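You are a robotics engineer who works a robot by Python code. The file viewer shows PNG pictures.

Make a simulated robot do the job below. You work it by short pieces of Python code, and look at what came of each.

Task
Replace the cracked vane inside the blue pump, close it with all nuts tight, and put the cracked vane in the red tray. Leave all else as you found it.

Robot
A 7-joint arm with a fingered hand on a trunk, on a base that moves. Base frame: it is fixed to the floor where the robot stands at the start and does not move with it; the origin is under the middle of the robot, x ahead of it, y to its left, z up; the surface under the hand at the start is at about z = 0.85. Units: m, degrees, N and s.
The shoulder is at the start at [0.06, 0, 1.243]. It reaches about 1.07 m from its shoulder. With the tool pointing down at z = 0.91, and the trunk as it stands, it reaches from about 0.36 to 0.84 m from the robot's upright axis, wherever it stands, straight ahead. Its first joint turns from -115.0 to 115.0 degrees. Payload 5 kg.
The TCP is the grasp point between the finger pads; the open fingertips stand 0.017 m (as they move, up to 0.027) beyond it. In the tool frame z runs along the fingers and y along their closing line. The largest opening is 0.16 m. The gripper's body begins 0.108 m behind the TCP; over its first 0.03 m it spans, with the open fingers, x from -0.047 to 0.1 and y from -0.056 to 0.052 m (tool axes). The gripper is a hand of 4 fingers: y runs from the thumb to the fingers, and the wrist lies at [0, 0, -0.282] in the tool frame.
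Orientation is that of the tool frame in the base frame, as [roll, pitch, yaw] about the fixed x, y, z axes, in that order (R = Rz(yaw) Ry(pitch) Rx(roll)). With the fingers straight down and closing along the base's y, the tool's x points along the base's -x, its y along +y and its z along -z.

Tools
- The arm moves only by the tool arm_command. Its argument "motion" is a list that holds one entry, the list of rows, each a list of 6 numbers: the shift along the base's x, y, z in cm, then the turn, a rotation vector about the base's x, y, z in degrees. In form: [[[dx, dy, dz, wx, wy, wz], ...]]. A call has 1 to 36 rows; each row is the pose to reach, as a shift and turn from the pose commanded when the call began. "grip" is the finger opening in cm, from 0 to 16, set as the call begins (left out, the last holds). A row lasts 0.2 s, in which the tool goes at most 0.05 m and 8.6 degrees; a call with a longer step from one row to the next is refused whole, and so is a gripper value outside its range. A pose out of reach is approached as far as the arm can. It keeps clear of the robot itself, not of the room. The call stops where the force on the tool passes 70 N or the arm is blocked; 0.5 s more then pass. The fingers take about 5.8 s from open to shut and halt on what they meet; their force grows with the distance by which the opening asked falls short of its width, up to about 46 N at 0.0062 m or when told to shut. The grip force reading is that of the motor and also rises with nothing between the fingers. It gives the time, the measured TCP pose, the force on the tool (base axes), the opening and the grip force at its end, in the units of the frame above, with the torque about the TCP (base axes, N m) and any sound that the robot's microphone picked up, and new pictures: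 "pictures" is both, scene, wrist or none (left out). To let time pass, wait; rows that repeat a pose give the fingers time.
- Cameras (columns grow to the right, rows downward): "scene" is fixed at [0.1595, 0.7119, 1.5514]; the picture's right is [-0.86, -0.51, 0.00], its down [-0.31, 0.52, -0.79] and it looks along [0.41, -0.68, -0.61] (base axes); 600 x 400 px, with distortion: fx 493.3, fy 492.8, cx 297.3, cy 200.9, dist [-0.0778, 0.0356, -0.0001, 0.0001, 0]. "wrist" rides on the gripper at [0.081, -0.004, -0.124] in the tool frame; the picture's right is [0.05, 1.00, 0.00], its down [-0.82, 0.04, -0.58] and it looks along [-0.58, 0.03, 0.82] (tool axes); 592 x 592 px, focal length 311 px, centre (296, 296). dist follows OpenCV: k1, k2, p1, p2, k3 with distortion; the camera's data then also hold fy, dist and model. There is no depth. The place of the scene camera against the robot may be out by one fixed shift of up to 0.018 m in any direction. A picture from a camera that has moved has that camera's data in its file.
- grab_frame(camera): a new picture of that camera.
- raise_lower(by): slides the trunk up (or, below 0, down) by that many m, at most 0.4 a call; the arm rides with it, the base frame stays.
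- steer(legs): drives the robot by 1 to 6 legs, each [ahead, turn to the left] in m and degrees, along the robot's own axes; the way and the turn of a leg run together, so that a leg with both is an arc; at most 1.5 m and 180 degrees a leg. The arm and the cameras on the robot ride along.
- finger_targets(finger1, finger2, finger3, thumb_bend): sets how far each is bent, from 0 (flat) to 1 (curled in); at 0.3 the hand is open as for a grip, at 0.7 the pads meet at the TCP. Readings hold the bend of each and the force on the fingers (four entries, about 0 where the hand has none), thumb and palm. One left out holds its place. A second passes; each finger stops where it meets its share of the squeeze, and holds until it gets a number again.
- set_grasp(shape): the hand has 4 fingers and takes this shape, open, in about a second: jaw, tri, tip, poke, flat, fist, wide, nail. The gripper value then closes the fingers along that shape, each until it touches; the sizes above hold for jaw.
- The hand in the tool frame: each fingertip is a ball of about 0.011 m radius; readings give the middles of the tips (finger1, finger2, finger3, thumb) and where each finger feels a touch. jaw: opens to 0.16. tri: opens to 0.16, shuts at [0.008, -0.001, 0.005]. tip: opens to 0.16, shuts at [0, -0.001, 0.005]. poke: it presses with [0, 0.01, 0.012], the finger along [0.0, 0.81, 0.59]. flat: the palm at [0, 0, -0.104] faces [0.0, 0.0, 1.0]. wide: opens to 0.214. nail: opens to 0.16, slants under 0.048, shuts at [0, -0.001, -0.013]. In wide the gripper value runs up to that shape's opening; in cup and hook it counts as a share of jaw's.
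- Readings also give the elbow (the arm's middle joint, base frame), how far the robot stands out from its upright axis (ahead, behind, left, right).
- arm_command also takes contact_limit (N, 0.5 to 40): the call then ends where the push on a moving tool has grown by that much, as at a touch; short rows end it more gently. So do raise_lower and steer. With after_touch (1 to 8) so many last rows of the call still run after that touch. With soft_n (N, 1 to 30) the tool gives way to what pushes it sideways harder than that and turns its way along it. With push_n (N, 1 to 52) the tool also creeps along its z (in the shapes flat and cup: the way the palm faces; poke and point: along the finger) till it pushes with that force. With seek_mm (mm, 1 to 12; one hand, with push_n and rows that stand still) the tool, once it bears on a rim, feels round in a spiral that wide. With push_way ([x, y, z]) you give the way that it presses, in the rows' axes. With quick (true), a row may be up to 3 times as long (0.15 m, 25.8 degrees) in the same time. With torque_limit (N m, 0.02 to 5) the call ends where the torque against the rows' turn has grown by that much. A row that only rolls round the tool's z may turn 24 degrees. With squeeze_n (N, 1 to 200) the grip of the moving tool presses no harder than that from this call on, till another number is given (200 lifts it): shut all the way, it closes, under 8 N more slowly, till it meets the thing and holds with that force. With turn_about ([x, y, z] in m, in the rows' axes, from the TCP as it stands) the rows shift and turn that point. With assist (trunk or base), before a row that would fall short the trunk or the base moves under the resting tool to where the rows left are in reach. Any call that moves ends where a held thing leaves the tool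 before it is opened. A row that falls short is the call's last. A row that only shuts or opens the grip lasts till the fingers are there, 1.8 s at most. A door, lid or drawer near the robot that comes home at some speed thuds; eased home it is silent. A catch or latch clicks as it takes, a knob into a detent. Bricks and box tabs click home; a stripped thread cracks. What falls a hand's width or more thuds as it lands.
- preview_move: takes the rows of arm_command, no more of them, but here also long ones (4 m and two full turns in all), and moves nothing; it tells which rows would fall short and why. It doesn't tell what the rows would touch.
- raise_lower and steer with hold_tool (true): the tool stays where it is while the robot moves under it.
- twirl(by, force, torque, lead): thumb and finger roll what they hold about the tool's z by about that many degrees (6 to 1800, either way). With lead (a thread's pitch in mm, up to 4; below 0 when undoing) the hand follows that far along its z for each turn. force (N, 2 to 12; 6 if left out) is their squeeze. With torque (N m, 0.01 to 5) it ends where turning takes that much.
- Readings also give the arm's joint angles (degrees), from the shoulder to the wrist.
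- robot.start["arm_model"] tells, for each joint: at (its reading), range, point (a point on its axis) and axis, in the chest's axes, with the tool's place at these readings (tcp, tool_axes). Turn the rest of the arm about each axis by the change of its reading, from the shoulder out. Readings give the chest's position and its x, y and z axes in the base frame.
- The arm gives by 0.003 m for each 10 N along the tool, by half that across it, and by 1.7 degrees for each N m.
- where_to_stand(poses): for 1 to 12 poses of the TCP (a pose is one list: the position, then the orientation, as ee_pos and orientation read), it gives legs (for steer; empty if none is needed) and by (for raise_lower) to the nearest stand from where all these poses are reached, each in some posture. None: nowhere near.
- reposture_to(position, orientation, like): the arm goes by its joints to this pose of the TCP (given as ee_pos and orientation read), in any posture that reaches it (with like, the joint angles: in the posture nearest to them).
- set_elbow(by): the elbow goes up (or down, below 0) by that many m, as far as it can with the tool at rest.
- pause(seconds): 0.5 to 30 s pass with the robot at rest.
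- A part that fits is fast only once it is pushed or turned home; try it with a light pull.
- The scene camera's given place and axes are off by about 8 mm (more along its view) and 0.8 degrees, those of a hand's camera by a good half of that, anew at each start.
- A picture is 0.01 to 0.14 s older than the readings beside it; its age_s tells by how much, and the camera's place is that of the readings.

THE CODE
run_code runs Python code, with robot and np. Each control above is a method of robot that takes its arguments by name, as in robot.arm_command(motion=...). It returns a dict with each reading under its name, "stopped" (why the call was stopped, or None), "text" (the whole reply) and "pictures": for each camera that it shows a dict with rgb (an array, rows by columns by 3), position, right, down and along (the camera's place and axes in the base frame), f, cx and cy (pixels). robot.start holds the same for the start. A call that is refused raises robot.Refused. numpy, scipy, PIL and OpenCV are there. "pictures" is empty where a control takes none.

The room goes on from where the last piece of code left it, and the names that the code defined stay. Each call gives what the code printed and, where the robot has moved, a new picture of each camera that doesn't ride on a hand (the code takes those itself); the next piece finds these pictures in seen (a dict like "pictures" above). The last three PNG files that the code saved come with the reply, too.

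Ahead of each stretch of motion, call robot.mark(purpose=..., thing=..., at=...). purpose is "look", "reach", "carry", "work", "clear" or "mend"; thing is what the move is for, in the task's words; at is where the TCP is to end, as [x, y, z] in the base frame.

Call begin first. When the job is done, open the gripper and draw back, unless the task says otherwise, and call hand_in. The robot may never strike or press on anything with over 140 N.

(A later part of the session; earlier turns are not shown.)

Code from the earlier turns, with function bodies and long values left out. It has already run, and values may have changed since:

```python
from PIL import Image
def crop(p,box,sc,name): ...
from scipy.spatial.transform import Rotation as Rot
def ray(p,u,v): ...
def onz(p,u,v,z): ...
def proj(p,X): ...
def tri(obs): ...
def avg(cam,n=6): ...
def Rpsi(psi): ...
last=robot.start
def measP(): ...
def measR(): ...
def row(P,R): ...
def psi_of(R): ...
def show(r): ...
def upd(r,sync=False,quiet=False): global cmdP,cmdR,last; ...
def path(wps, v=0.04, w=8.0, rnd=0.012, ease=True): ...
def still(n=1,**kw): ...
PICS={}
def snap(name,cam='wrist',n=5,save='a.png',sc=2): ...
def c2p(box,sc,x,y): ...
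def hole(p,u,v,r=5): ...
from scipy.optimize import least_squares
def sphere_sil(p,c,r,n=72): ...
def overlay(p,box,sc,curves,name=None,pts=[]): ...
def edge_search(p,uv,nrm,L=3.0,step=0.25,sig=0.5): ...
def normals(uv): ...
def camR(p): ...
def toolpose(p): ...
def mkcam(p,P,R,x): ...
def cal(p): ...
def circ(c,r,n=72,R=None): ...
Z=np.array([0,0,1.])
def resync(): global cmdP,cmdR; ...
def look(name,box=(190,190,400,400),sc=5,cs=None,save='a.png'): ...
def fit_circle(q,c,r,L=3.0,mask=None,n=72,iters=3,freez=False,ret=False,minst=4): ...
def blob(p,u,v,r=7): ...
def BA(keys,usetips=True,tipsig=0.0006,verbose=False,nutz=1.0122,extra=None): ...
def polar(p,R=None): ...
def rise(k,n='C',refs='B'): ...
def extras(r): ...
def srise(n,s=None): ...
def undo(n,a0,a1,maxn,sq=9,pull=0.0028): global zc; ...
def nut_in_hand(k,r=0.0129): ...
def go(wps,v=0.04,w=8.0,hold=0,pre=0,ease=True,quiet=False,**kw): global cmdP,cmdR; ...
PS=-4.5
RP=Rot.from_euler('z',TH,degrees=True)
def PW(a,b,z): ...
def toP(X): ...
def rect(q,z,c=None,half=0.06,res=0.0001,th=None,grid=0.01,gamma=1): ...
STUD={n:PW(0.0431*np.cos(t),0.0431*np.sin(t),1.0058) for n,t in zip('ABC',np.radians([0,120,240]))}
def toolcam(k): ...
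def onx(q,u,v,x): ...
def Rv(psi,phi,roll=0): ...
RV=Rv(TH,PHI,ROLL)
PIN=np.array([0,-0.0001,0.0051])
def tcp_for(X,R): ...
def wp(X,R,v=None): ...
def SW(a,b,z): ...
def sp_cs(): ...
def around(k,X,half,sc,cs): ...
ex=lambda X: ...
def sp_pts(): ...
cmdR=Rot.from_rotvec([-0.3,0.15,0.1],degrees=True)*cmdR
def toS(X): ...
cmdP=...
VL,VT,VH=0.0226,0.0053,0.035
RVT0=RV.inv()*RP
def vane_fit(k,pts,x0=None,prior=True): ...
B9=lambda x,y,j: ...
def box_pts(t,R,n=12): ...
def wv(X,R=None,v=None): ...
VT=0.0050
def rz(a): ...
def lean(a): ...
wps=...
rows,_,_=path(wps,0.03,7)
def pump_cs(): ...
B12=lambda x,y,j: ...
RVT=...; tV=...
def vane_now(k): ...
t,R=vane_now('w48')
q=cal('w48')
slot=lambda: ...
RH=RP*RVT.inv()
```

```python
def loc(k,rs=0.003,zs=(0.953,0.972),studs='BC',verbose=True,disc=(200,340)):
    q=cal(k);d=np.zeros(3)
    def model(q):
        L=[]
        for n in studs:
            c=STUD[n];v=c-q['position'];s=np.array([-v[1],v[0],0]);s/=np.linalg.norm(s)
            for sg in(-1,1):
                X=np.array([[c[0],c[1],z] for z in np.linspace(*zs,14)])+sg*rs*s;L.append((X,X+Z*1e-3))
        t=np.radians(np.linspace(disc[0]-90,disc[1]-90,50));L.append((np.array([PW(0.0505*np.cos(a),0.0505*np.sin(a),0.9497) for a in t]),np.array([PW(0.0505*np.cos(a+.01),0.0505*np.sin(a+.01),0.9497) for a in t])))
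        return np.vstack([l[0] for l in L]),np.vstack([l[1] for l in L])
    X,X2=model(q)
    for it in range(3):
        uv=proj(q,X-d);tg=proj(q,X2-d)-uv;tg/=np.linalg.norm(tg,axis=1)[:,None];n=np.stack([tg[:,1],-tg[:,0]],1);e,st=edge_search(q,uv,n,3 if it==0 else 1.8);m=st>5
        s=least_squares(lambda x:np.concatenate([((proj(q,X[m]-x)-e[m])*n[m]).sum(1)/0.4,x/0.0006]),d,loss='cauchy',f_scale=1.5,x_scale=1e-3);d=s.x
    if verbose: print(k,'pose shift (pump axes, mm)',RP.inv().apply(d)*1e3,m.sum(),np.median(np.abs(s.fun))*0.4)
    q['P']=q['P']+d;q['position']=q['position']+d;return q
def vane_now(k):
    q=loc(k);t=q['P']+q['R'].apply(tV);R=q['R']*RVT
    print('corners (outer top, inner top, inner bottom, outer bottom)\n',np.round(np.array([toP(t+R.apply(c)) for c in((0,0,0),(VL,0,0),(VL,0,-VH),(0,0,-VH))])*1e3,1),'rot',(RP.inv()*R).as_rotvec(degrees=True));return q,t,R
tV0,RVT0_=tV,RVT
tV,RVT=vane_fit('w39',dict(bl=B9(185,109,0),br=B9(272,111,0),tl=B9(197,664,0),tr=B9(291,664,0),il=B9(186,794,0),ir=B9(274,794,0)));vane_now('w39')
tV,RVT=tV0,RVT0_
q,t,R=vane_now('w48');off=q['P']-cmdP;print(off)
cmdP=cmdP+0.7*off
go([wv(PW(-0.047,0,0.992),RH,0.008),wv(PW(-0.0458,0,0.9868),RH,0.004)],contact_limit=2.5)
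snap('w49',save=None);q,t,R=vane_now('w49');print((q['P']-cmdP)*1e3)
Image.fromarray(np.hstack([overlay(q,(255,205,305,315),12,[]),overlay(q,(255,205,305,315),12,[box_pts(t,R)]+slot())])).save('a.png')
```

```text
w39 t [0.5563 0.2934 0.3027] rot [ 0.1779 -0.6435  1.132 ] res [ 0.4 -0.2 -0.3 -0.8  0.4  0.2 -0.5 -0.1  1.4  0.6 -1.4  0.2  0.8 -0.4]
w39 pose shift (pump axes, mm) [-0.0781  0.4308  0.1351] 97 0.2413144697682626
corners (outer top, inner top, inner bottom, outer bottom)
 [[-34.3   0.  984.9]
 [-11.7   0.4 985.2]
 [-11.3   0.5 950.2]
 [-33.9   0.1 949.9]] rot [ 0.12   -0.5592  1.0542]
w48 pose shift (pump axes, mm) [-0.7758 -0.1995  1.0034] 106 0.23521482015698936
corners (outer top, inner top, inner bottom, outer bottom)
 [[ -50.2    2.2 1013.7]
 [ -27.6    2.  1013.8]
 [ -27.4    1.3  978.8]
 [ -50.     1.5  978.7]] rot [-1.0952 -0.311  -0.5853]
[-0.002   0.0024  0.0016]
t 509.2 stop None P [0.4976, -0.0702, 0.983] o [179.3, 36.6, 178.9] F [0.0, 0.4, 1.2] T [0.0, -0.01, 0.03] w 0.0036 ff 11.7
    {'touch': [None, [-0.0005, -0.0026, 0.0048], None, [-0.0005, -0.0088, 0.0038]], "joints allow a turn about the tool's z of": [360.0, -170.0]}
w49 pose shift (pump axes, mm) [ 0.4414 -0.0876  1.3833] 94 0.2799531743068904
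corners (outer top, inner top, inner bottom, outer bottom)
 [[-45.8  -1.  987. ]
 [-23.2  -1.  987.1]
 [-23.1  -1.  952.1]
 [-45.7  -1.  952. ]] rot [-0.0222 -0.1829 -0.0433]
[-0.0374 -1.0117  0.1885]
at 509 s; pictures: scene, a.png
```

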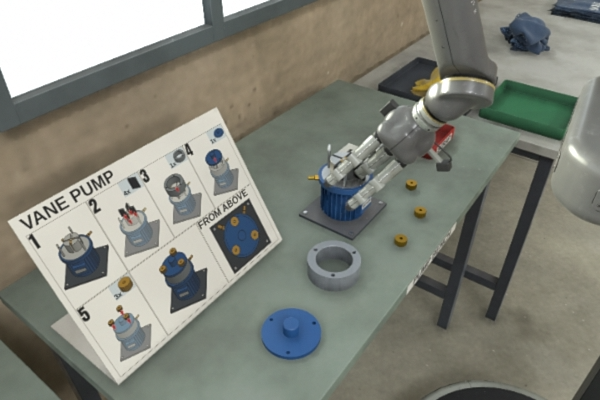

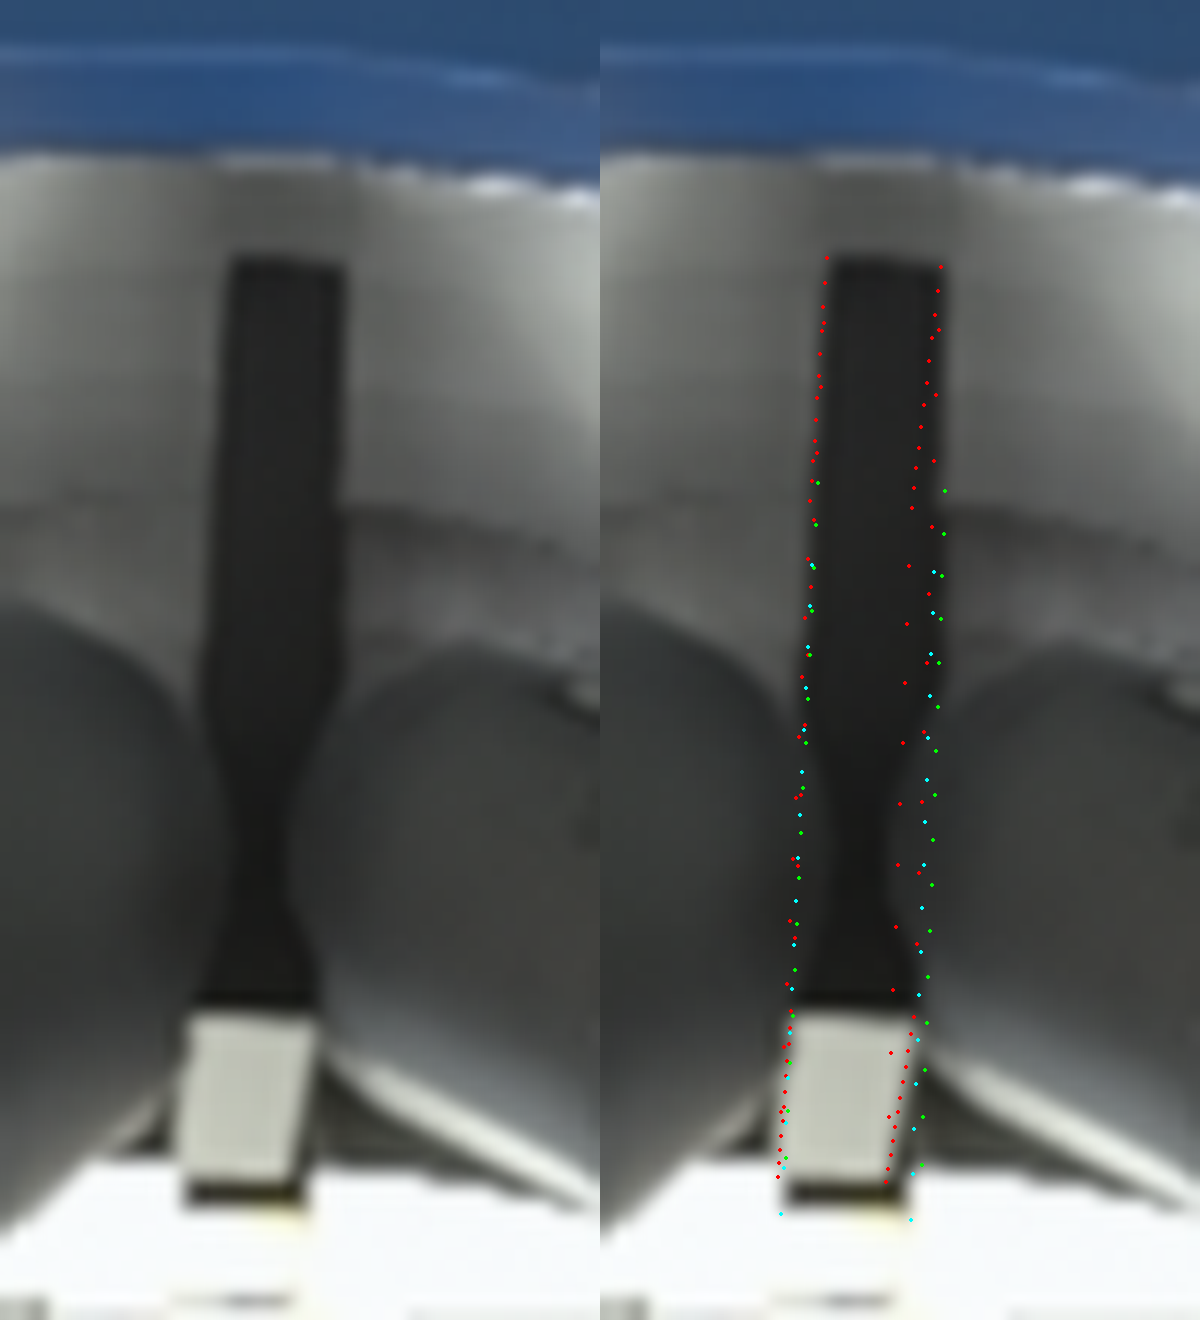

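```python
cmdP=cmdP+np.array([0,-0.9,0.1])*1e-3
r=go([wv(PW(-0.0452,0.0001,0.9865),RH,0.001),wv(PW(-0.039,0.0001,0.9863),RH,0.0012)],contact_limit=2.0,hold=0)
snap('w50',save=None);q,t,R=vane_now('w50');print((q['P']-cmdP)*1e3)
Image.fromarray(np.hstack([overlay(q,(255,205,305,315),12,[]),overlay(q,(255,205,305,315),12,[box_pts(t,R)]+slot())])).save('a.png')
```

```text
t 511.2 stop stopped in row 7: the force on the tool changed by as much as was asked; the commanded pose now lies on the row's line, as far along as the tool got P [0.5013, -0.0697, 0.9839] o [179.3, 36.6, 178.9] F [-0.8, 0.3, 0.2] T [0.02, -0.01, -0.03] w 0.0036 ff 12.1
    {'touch': [None, [0.0002, -0.0026, 0.0044], None, [-0.0013, -0.0088, 0.0039]], "joints allow a turn about the tool's z of": [360.0, -170.0], 'stopped in row 7': "the force on the tool changed by as much as was asked; the commanded pose now lies on the row's line, as far along as the tool got"}
w50 pose shift (pump axes, mm) [-0.8843 -0.4776  0.6494] 96 0.2705169206646378
corners (outer top, inner top, inner bottom, outer bottom)
 [[-42.8  -0.4 986.7]
 [-20.2  -0.4 986.8]
 [-20.1  -0.4 951.8]
 [-42.7  -0.4 951.7]] rot [ 0.0084 -0.1666 -0.109 ]
[-0.2263 -0.4518  0.3235]
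at 511 s; pictures: scene, a.png
```

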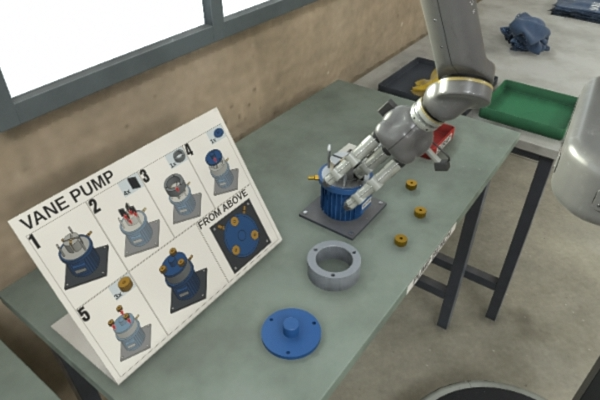

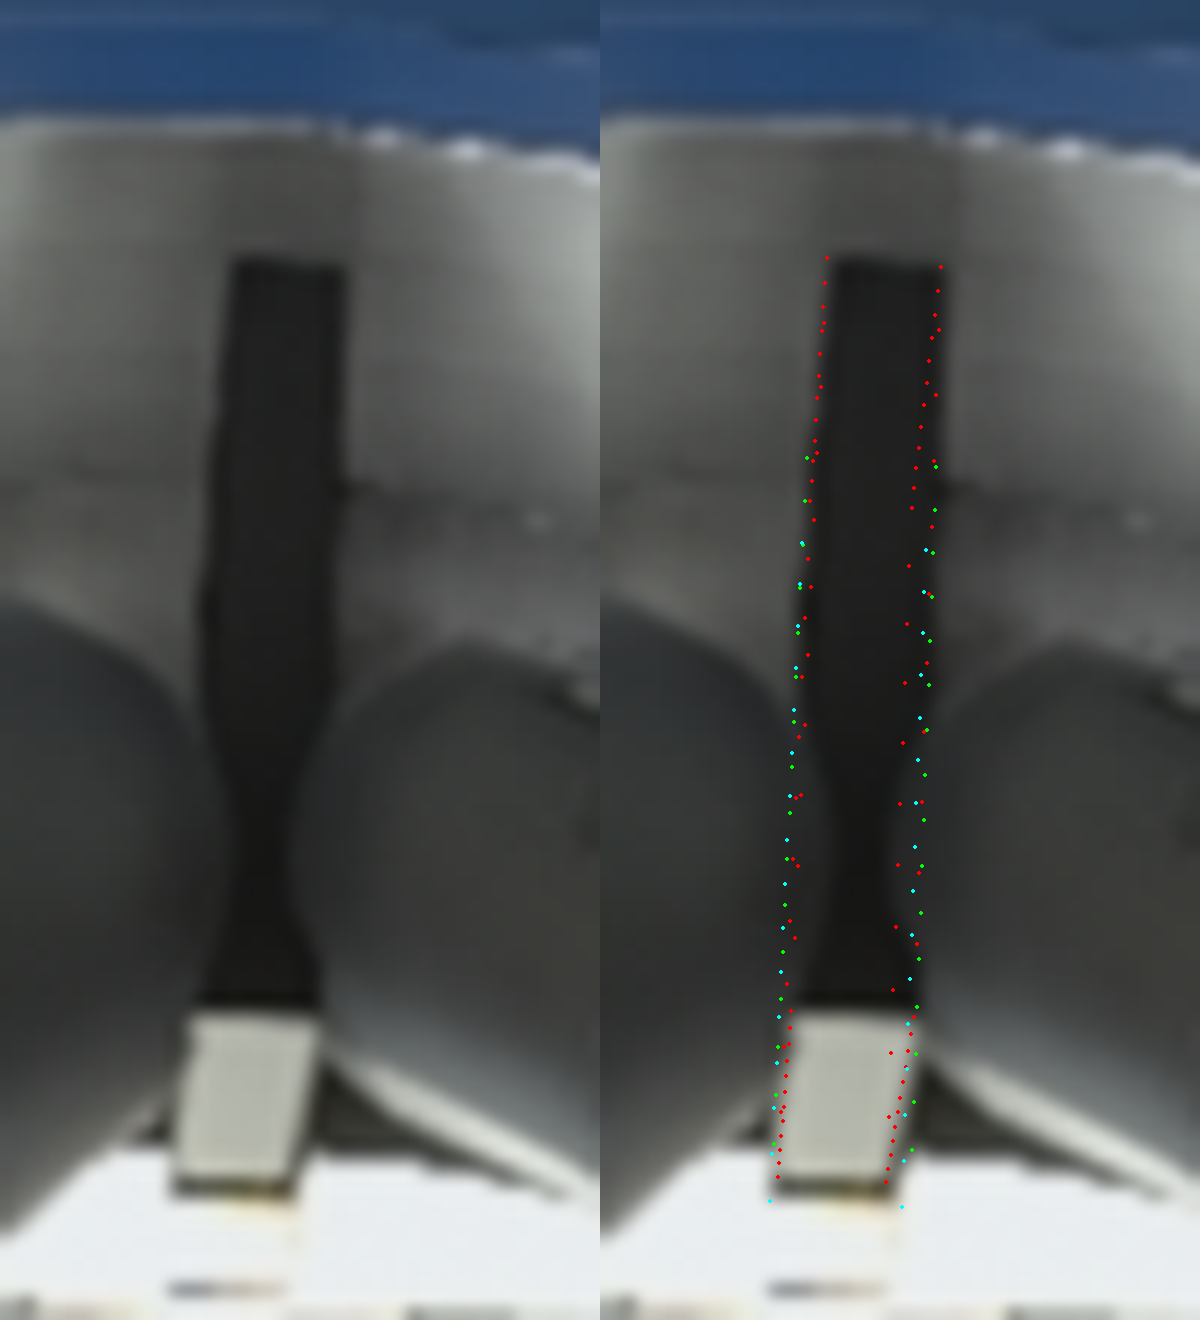

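```python
cmdP=cmdP+np.array([0,-0.5,0])*1e-3
a0=toP(cmdP+cmdR.apply(tV))[0];print(a0)
r=go([wv(PW(a0-0.0002,0.0001,0.9864),RH,0.0005),wv(PW(-0.038,0.0001,0.9862),RH,0.0012)],contact_limit=2.5)
snap('w51',save=None);q,t,R=vane_now('w51');print((q['P']-cmdP)*1e3)
Image.fromarray(np.hstack([overlay(q,(255,205,305,315),12,[]),overlay(q,(255,205,305,315),12,[box_pts(t,R)]+slot())])).save('a.png')
```

```text
-0.04252607546256694
t 512.7 stop None P [0.5065, -0.0691, 0.982] o [179.3, 36.6, 178.9] F [-0.2, 0.4, 0.1] T [0.0, -0.04, 0.0] w 0.0036 ff 12.1
    {'touch': [None, [-0.0001, -0.0031, 0.005], None, [-0.0006, -0.0089, 0.0034]], "joints allow a turn about the tool's z of": [360.0, -170.0]}
w51 pose shift (pump axes, mm) [-1.0274 -0.6491  0.5052] 96 0.3172308218878135
corners (outer top, inner top, inner bottom, outer bottom)
 [[-38.2   0.2 985.2]
 [-15.6   0.2 985.3]
 [-15.5   0.1 950.3]
 [-38.1   0.1 950.2]] rot [-0.0353 -0.1594 -0.0286]
[-0.1408  0.0806 -0.9696]
at 513 s; pictures: scene, a.png
```

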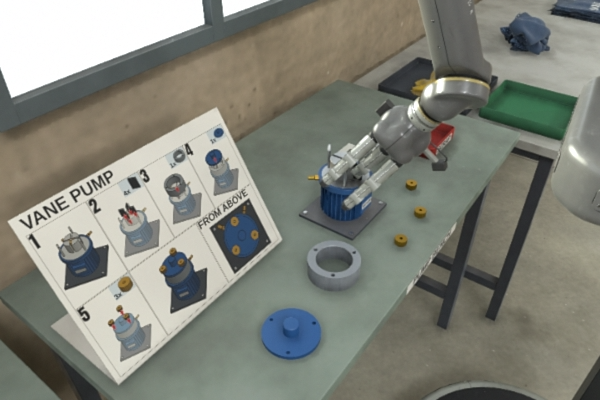

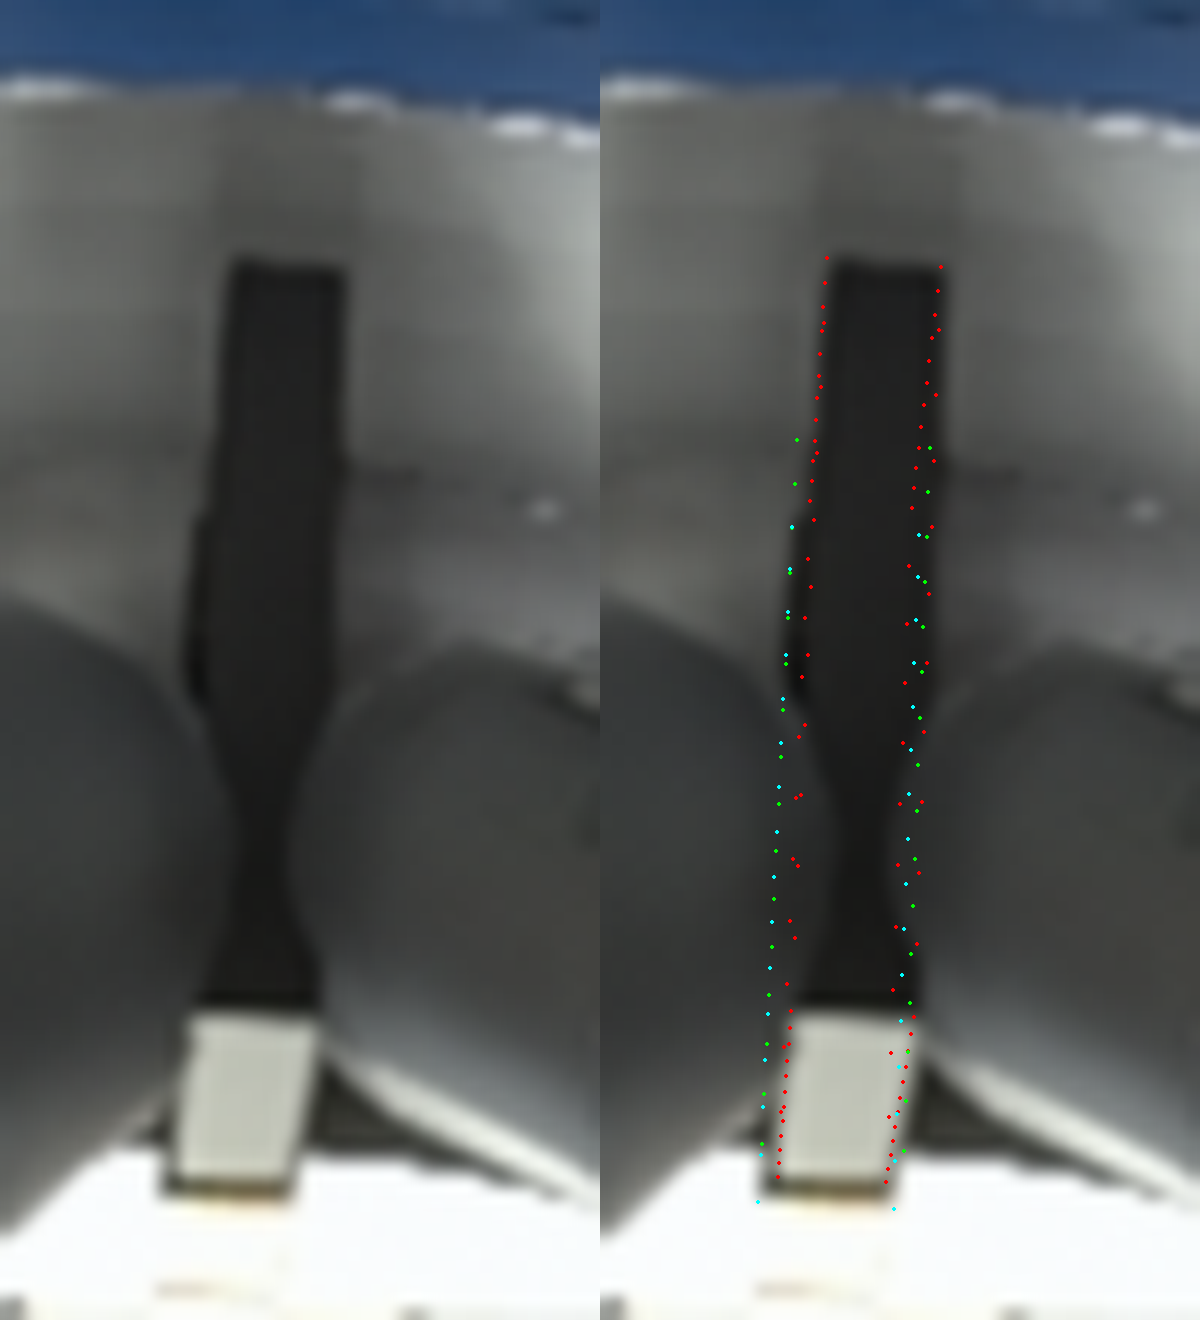

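```python
robot.mark(purpose='work',thing='spare vane',at=list(wv(PW(-0.034,0,0.9855))[0]))
r=go([wv(PW(-0.032,-0.0001,0.9857),RH,0.0012)],contact_limit=4)
snap('w52',save=None);q,t,R=vane_now('w52');print((q['P']-cmdP)*1e3,last['fingertips'],last['bend'])
Image.fromarray(np.hstack([overlay(q,(255,205,305,315),12,[]),overlay(q,(255,205,305,315),12,[box_pts(t,R)]+slot())])).save('a.png')
```

```text
t 514.5 stop stopped in row 7: the force on the tool changed by as much as was asked; the commanded pose now lies on the row's line, as far along as the tool got P [0.5091, -0.0713, 0.9823] o [179.3, 36.6, 178.9] F [-1.9, 0.2, -0.9] T [0.02, 0.03, -0.02] w 0.0034 ff 11.6
    {'touch': [None, [0.0007, -0.0033, 0.0053], None, [-0.0018, -0.0104, 0.0048]], "joints allow a turn about the tool's z of": [360.0, -170.0], 'stopped in row 7': "the force on the tool changed by as much as was asked; the commanded pose now lies on the row's line, as far along as the tool got"}
w52 pose shift (pump axes, mm) [-0.8904  0.4739  0.9328] 100 0.25306747430944676
corners (outer top, inner top, inner bottom, outer bottom)
 [[-35.6  -0.6 986.2]
 [-13.   -0.7 986.3]
 [-12.9  -0.7 951.3]
 [-35.5  -0.7 951.2]] rot [-0.0129 -0.1822 -0.0591]
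[-1.0883 -0.5482  0.3261] [[0.0296, 0.0964, 0.0043], [-0.0002, 0.004, 0.0051], [-0.0299, 0.0954, 0.0051], [0.0001, -0.0192, 0.0029]] [0.26, 0.72, 0.27, 0.66]
at 515 s; pictures: scene, a.png
```

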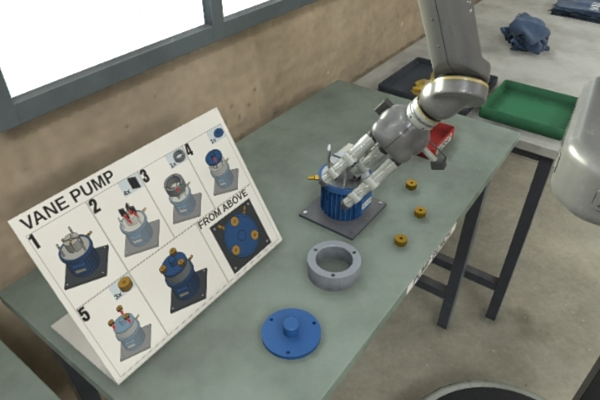

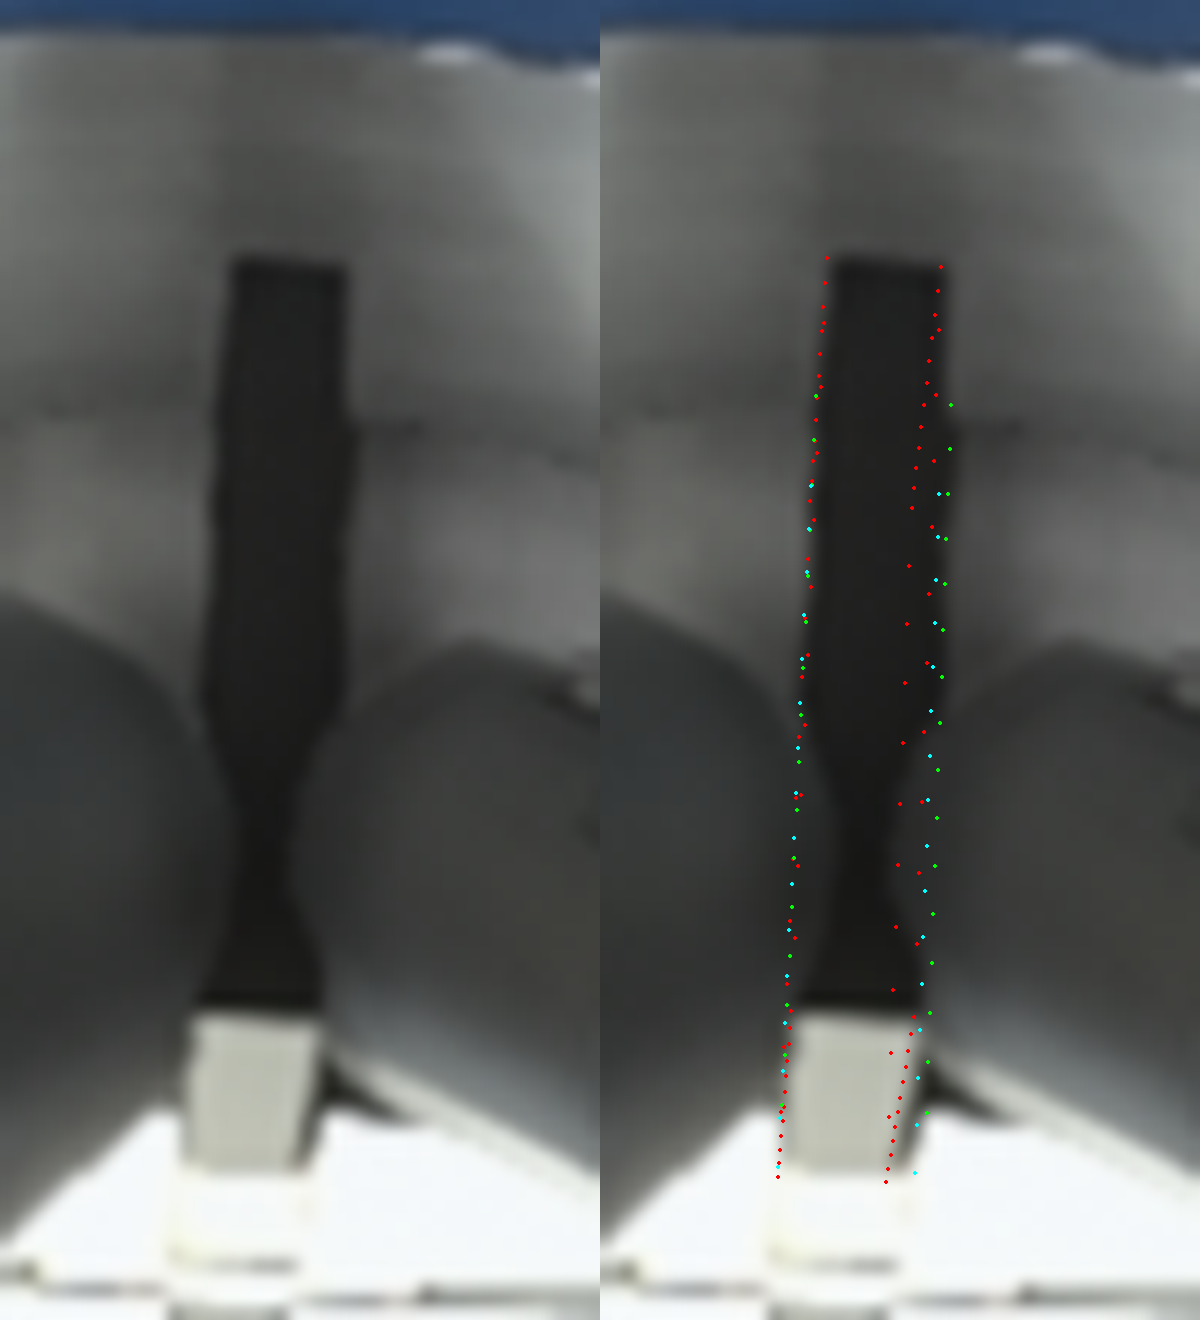

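```python
r=go([(cmdP+RP.apply([0.0014,0.0004,-0.0011]),None)],ease=False,hold=2)
snap('w53',save=None);q,t,R=vane_now('w53')
robot.mark(purpose='clear',thing='spare vane',at=list(cmdP))
upd(robot.finger_targets(finger2=0.675,thumb_bend=0.63));print(last['fingertips'],last['bend'])
snap('w54',save=None);q=loc('w54');overlay(q,(190,170,380,360),6.5,[box_pts(PW(-0.0343,0.0002,0.985),RP)],'a.png');
```

```text
t 515.2 stop None P [0.5085, -0.0693, 0.9817] o [179.4, 36.4, 178.7] F [-4.9, 0.2, 2.2] T [0.0, 0.01, -0.04] w 0.0044 ff 12.0
    {'mean force': [-4.17, -0.55, 2.64], 'touch': [None, [-0.0011, -0.0021, 0.0071], None, [-0.0024, -0.0117, 0.0073]], "joints allow a turn about the tool's z of": [360.0, -170.0]}
w53 pose shift (pump axes, mm) [-0.5663 -0.7704  0.8615] 97 0.29517951303906925
corners (outer top, inner top, inner bottom, outer bottom)
 [[-35.5  -0.3 984.9]
 [-12.9  -0.4 984.9]
 [-12.8  -0.4 949.9]
 [-35.4  -0.3 949.9]] rot [-0.0703 -0.0719 -0.2949]
t 516.5 stop None P [0.512, -0.0697, 0.9807] o [179.3, 36.5, 178.8] F [0.5, -0.7, 0.1] T [-0.02, -0.03, 0.01] w 0.1102 ff 0.1
    {'mean force': [-1.24, 0.14, 0.34]}
[[0.0297, 0.0953, 0.0049], [-0.0004, 0.0177, 0.0078], [-0.0299, 0.0954, 0.0051], [0.0, -0.0261, 0.0046]] [0.27, 0.66, 0.27, 0.63]
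w54 pose shift (pump axes, mm) [-0.623   0.224   0.9572] 95 0.3337341687058972
at 516 s; pictures: scene, a.png
```

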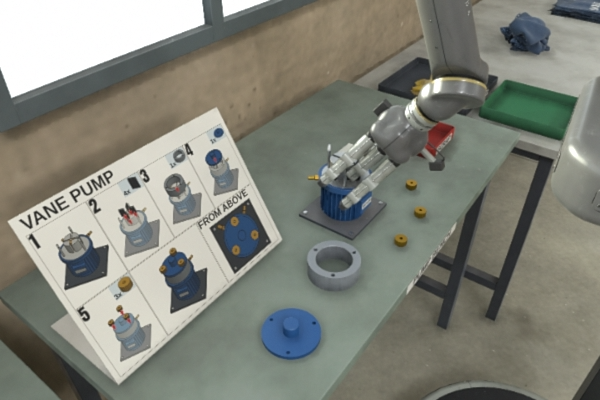

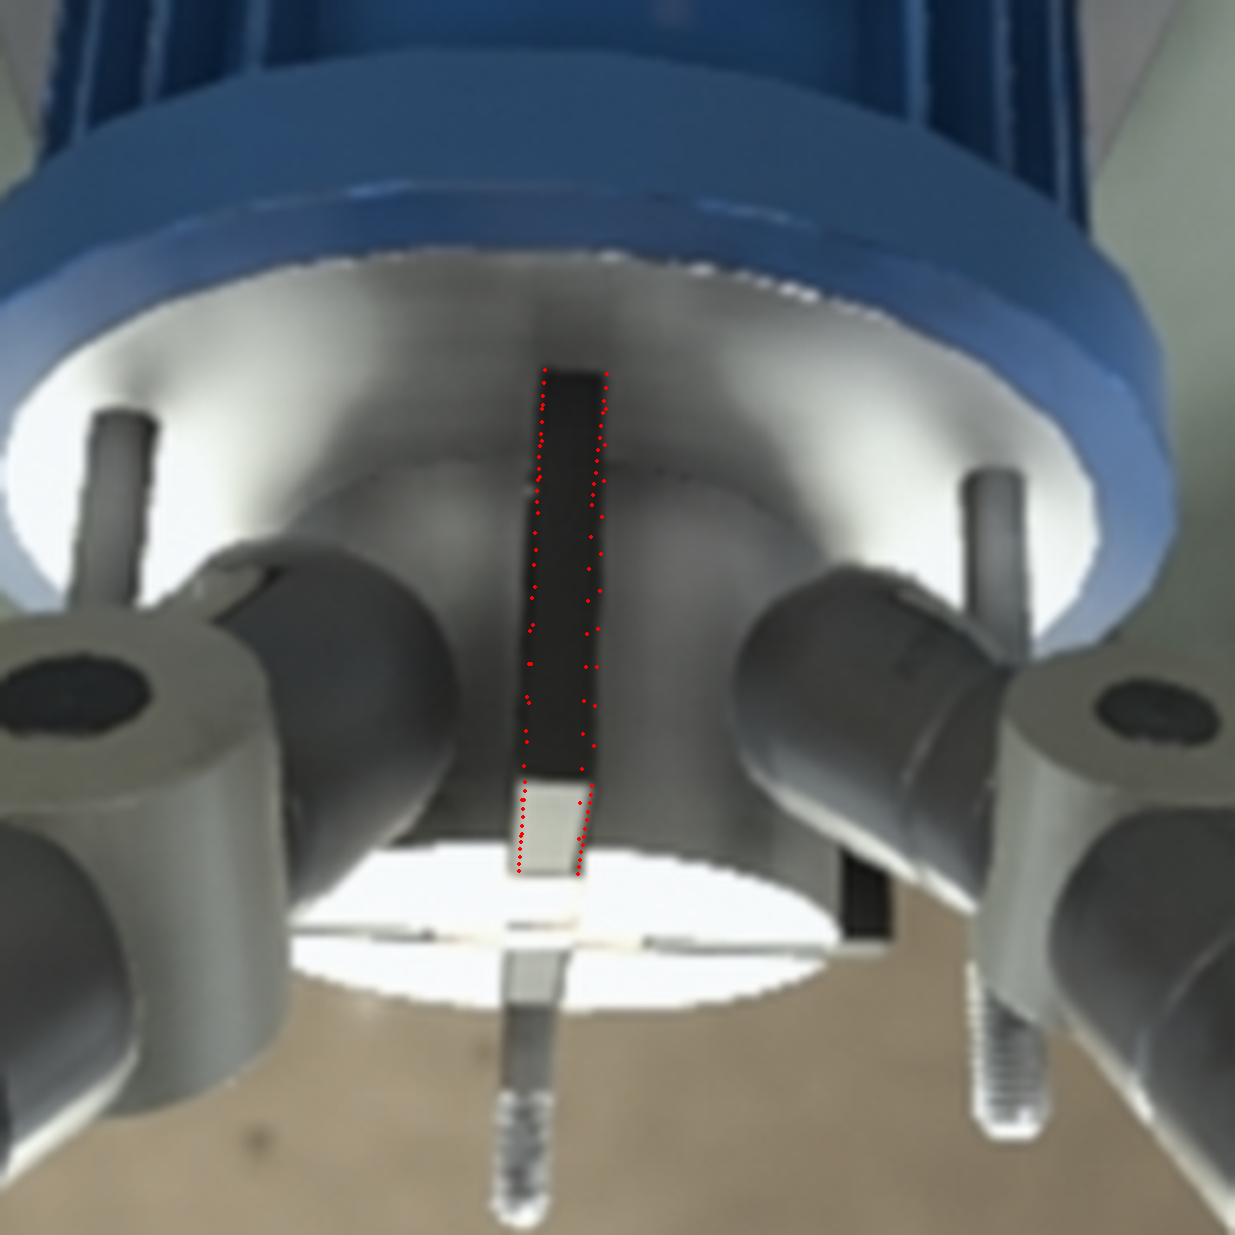

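```python
pin=cmdP.copy()
robot.mark(purpose='reach',thing='grey ring of the blue pump',at=[0.4712,0.0990,0.8785])
wps=[(pin+RP.apply([-0.010,0,0.010]),RH,0.008),(pin+RP.apply([-0.010,0,0.068]),lean(9)*RH,0.02),((0.505,-0.04,1.06),PS)]
rows,_,_=path(wps,0.03,7);t=robot.preview_move(motion=[rows.tolist()])['text'];print(t)
if t.startswith('every'):
    go(wps,v=0.03,w=7);upd(robot.set_grasp(shape='jaw'))
q=look('w55',save=None);print(last['joint angles'])
a=rect(cal('w31'),0.9853,half=0.04,res=0.0001);b=rect(q,0.9853,half=0.04,res=0.0001);Image.fromarray(np.hstack([a,b])).save('a.png')
crop(snap('s55','scene',n=8,save=None),(300,100,420,220),9,'c.png')
```

```text
every row is in reach
fingertips at the last pose, as now bent (base frame): [[0.483, 0.058, 1.054], [0.507, -0.021, 1.051], [0.543, 0.053, 1.054], [0.503, -0.066, 1.055]]
t 520.0 stop None P [0.5043, -0.0402, 1.0592] o [-180.0, 0.1, 175.6] F [-0.2, 1.3, 0.8] T [-0.01, 0.04, -0.01] w 0.1097 ff 0.0
    {"joints allow a turn about the tool's z of": [360.0, -110.0]}
t 520.9 stop None P [0.5044, -0.0403, 1.0592] o [179.8, 0.2, 175.4] F [0.5, 0.1, -0.4] T [0.02, 0.01, 0.02] w 0.1598 ff 0.1
cal P [ 0.505  -0.0394  1.0589] off [-0.0178  0.6326 -1.0708] [ 0.1379 -0.186  -0.0461] tips [0.0007, 0.0861, 0.0082] [-0.0005, -0.0894, 0.0058]
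[22.9, 34.0, 20.2, 122.1, -32.3, 31.9, -77.8]
at 521 s; pictures: scene, a.png, c.png
```

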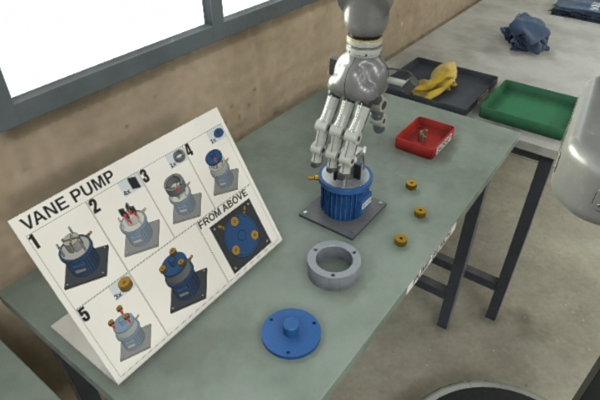

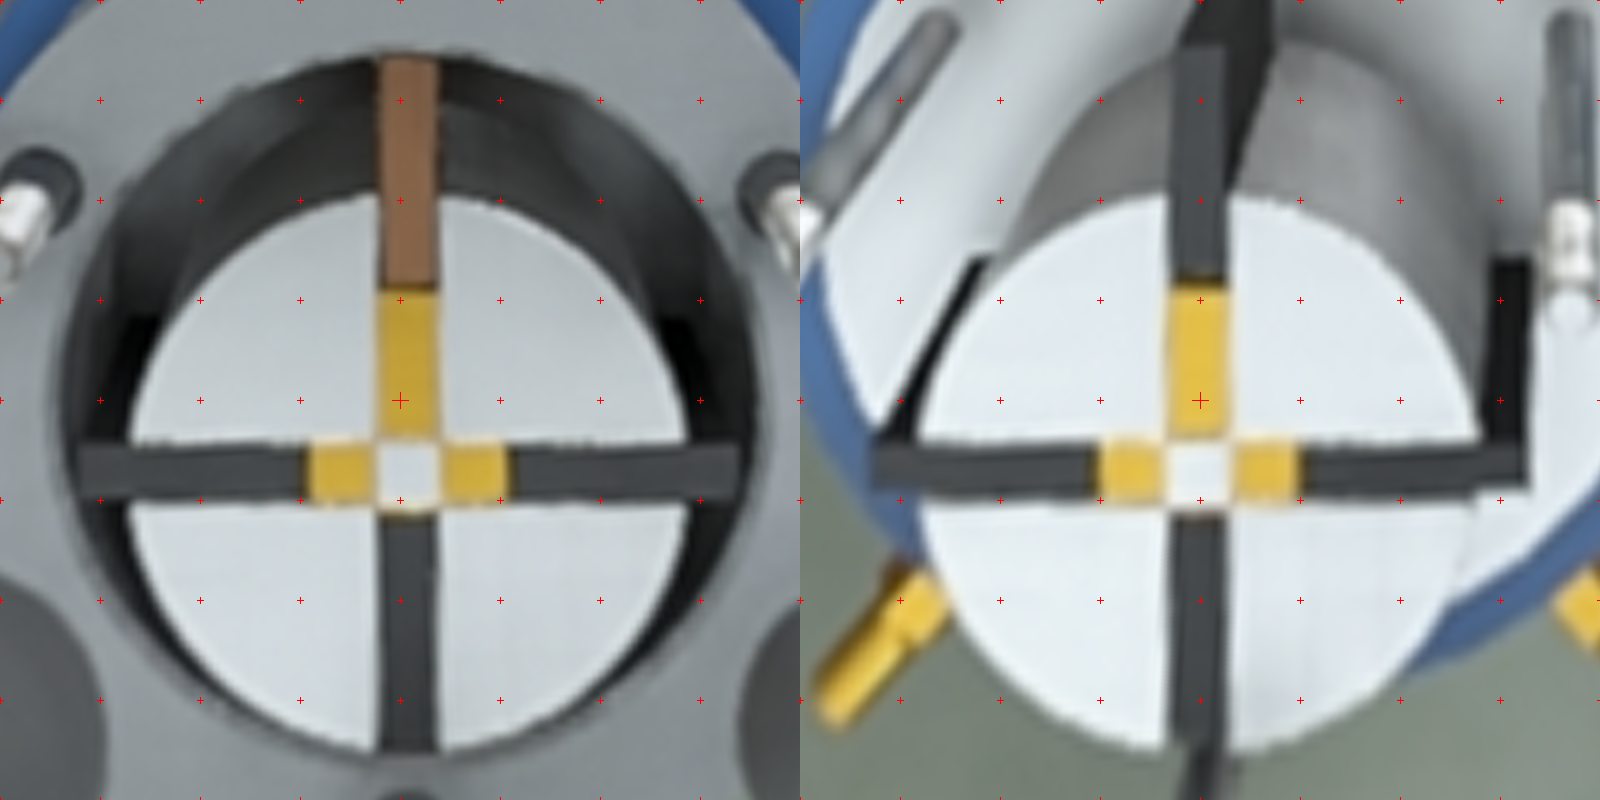

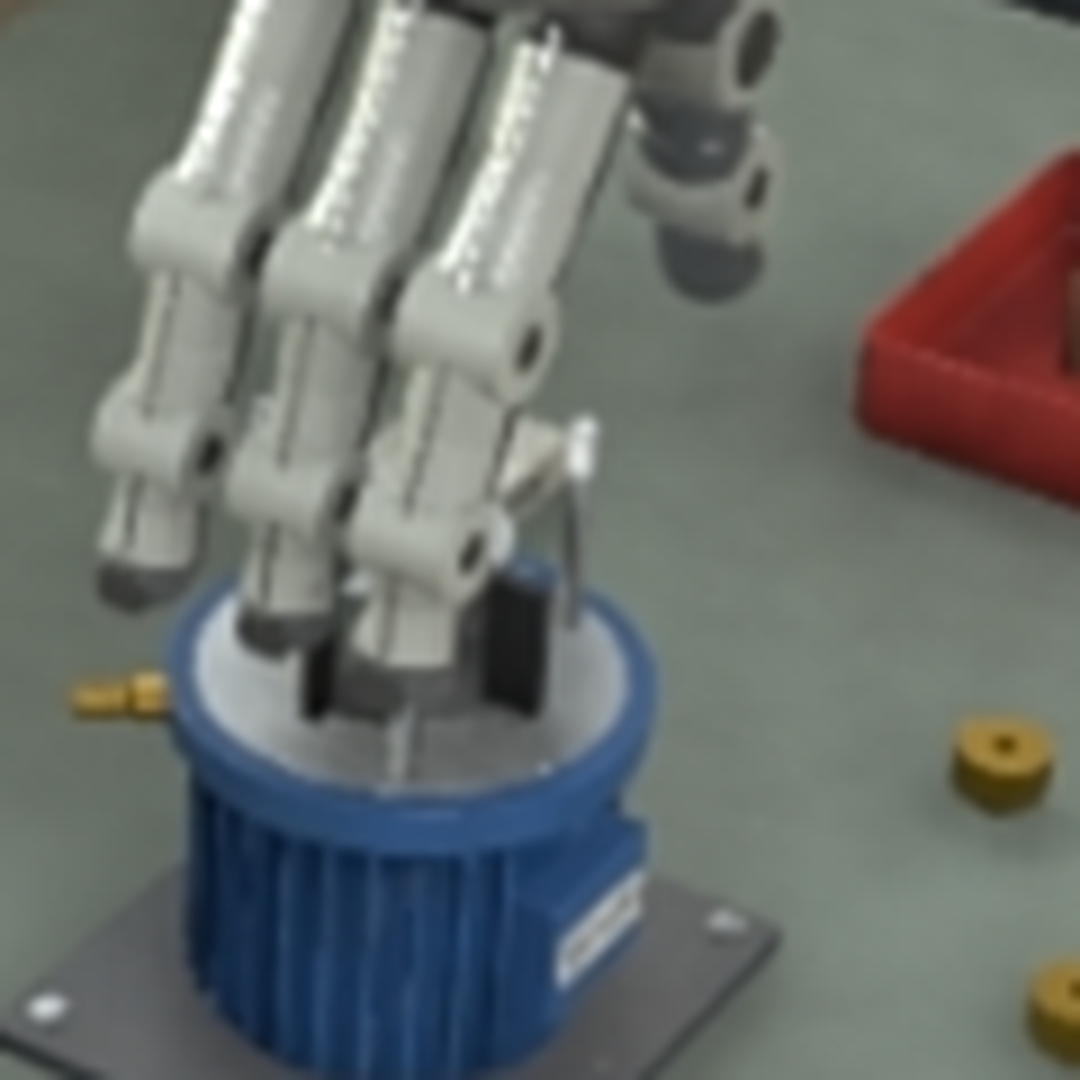

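```python
RD=Rpsi(PS);TB=np.array([0,-0.092,0.0043])
def wt(X,v=None): P=np.array(X)-RD.apply(TB);return (P,RD) if v is None else (P,RD,v)
robot.mark(purpose='work',thing='spare vane',at=list(wt(PW(-0.047,0,0.968))[0]))
go([wt(PW(-0.060,-0.012,1.025)),wt(PW(-0.058,0,0.98),0.018),wt(PW(-0.055,0,0.9685),0.008)],v=0.025)
q=look('w56',box=(40,170,260,390),sc=5,cs=[box_pts(PW(-0.0357,0.0002,0.985),RP)],save='b.png');tb=toP(q['P']+q['R'].apply(last['fingertips'][3]));print(tb)
if abs(tb[1])<0.003 and np.linalg.norm(last['wrist_force'])<2.5:
    go([(cmdP+RP.apply([0.004,-0.7*tb[1],0]),None,0.003),(cmdP+RP.apply([0.014,-0.7*tb[1],0]),None,0.0012)],contact_limit=2.5)
q=look('w57',box=(40,170,260,390),sc=5,cs=[box_pts(PW(-0.0345,0.0002,0.985),RP)]);print(toP(q['P']+q['R'].apply(last['fingertips'][3])))
```

```text
t 522.9 stop None P [0.496, 0.0204, 0.972] o [179.8, 0.1, 175.4] F [-0.7, 0.1, -0.9] T [0.02, 0.03, 0.03] w 0.1598 ff 0.1
    {"joints allow a turn about the tool's z of": [330.0, -130.0]}
cal P [0.4966 0.02   0.972 ] off [ 0.3565  2.2096 -0.8153] [ 0.1689 -0.1242 -0.1156] tips [-0.0003, 0.0914, 0.0066] [0.0004, -0.0927, 0.0038]
[-0.0554  0.0015  0.9679]
t 525.2 stop stopped in row 9: the force on the tool changed by as much as was asked; the commanded pose now lies on the row's line, as far along as the tool got P [0.5056, 0.0175, 0.9713] o [179.8, 0.2, 175.1] F [-1.1, 0.4, 0.5] T [-0.01, 0.0, -0.2] w 0.1591 ff 0.0
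    {'touch': [None, None, None, [-0.0119, -0.0891, -0.0137]], "joints allow a turn about the tool's z of": [330.0, -130.0], 'stopped in row 9': "the force on the tool changed by as much as was asked; the commanded pose now lies on the row's line, as far along as the tool got"}
cal P [0.5062 0.0167 0.9714] off [ 0.7444  0.724  -1.4421] [ 0.2357 -0.2294 -0.3735] tips [-0.0003, 0.0914, 0.0066] [0.0002, -0.0926, 0.0043]
[-0.0457 -0.0009  0.9666]
at 525 s; pictures: scene, b.png, a.png
```

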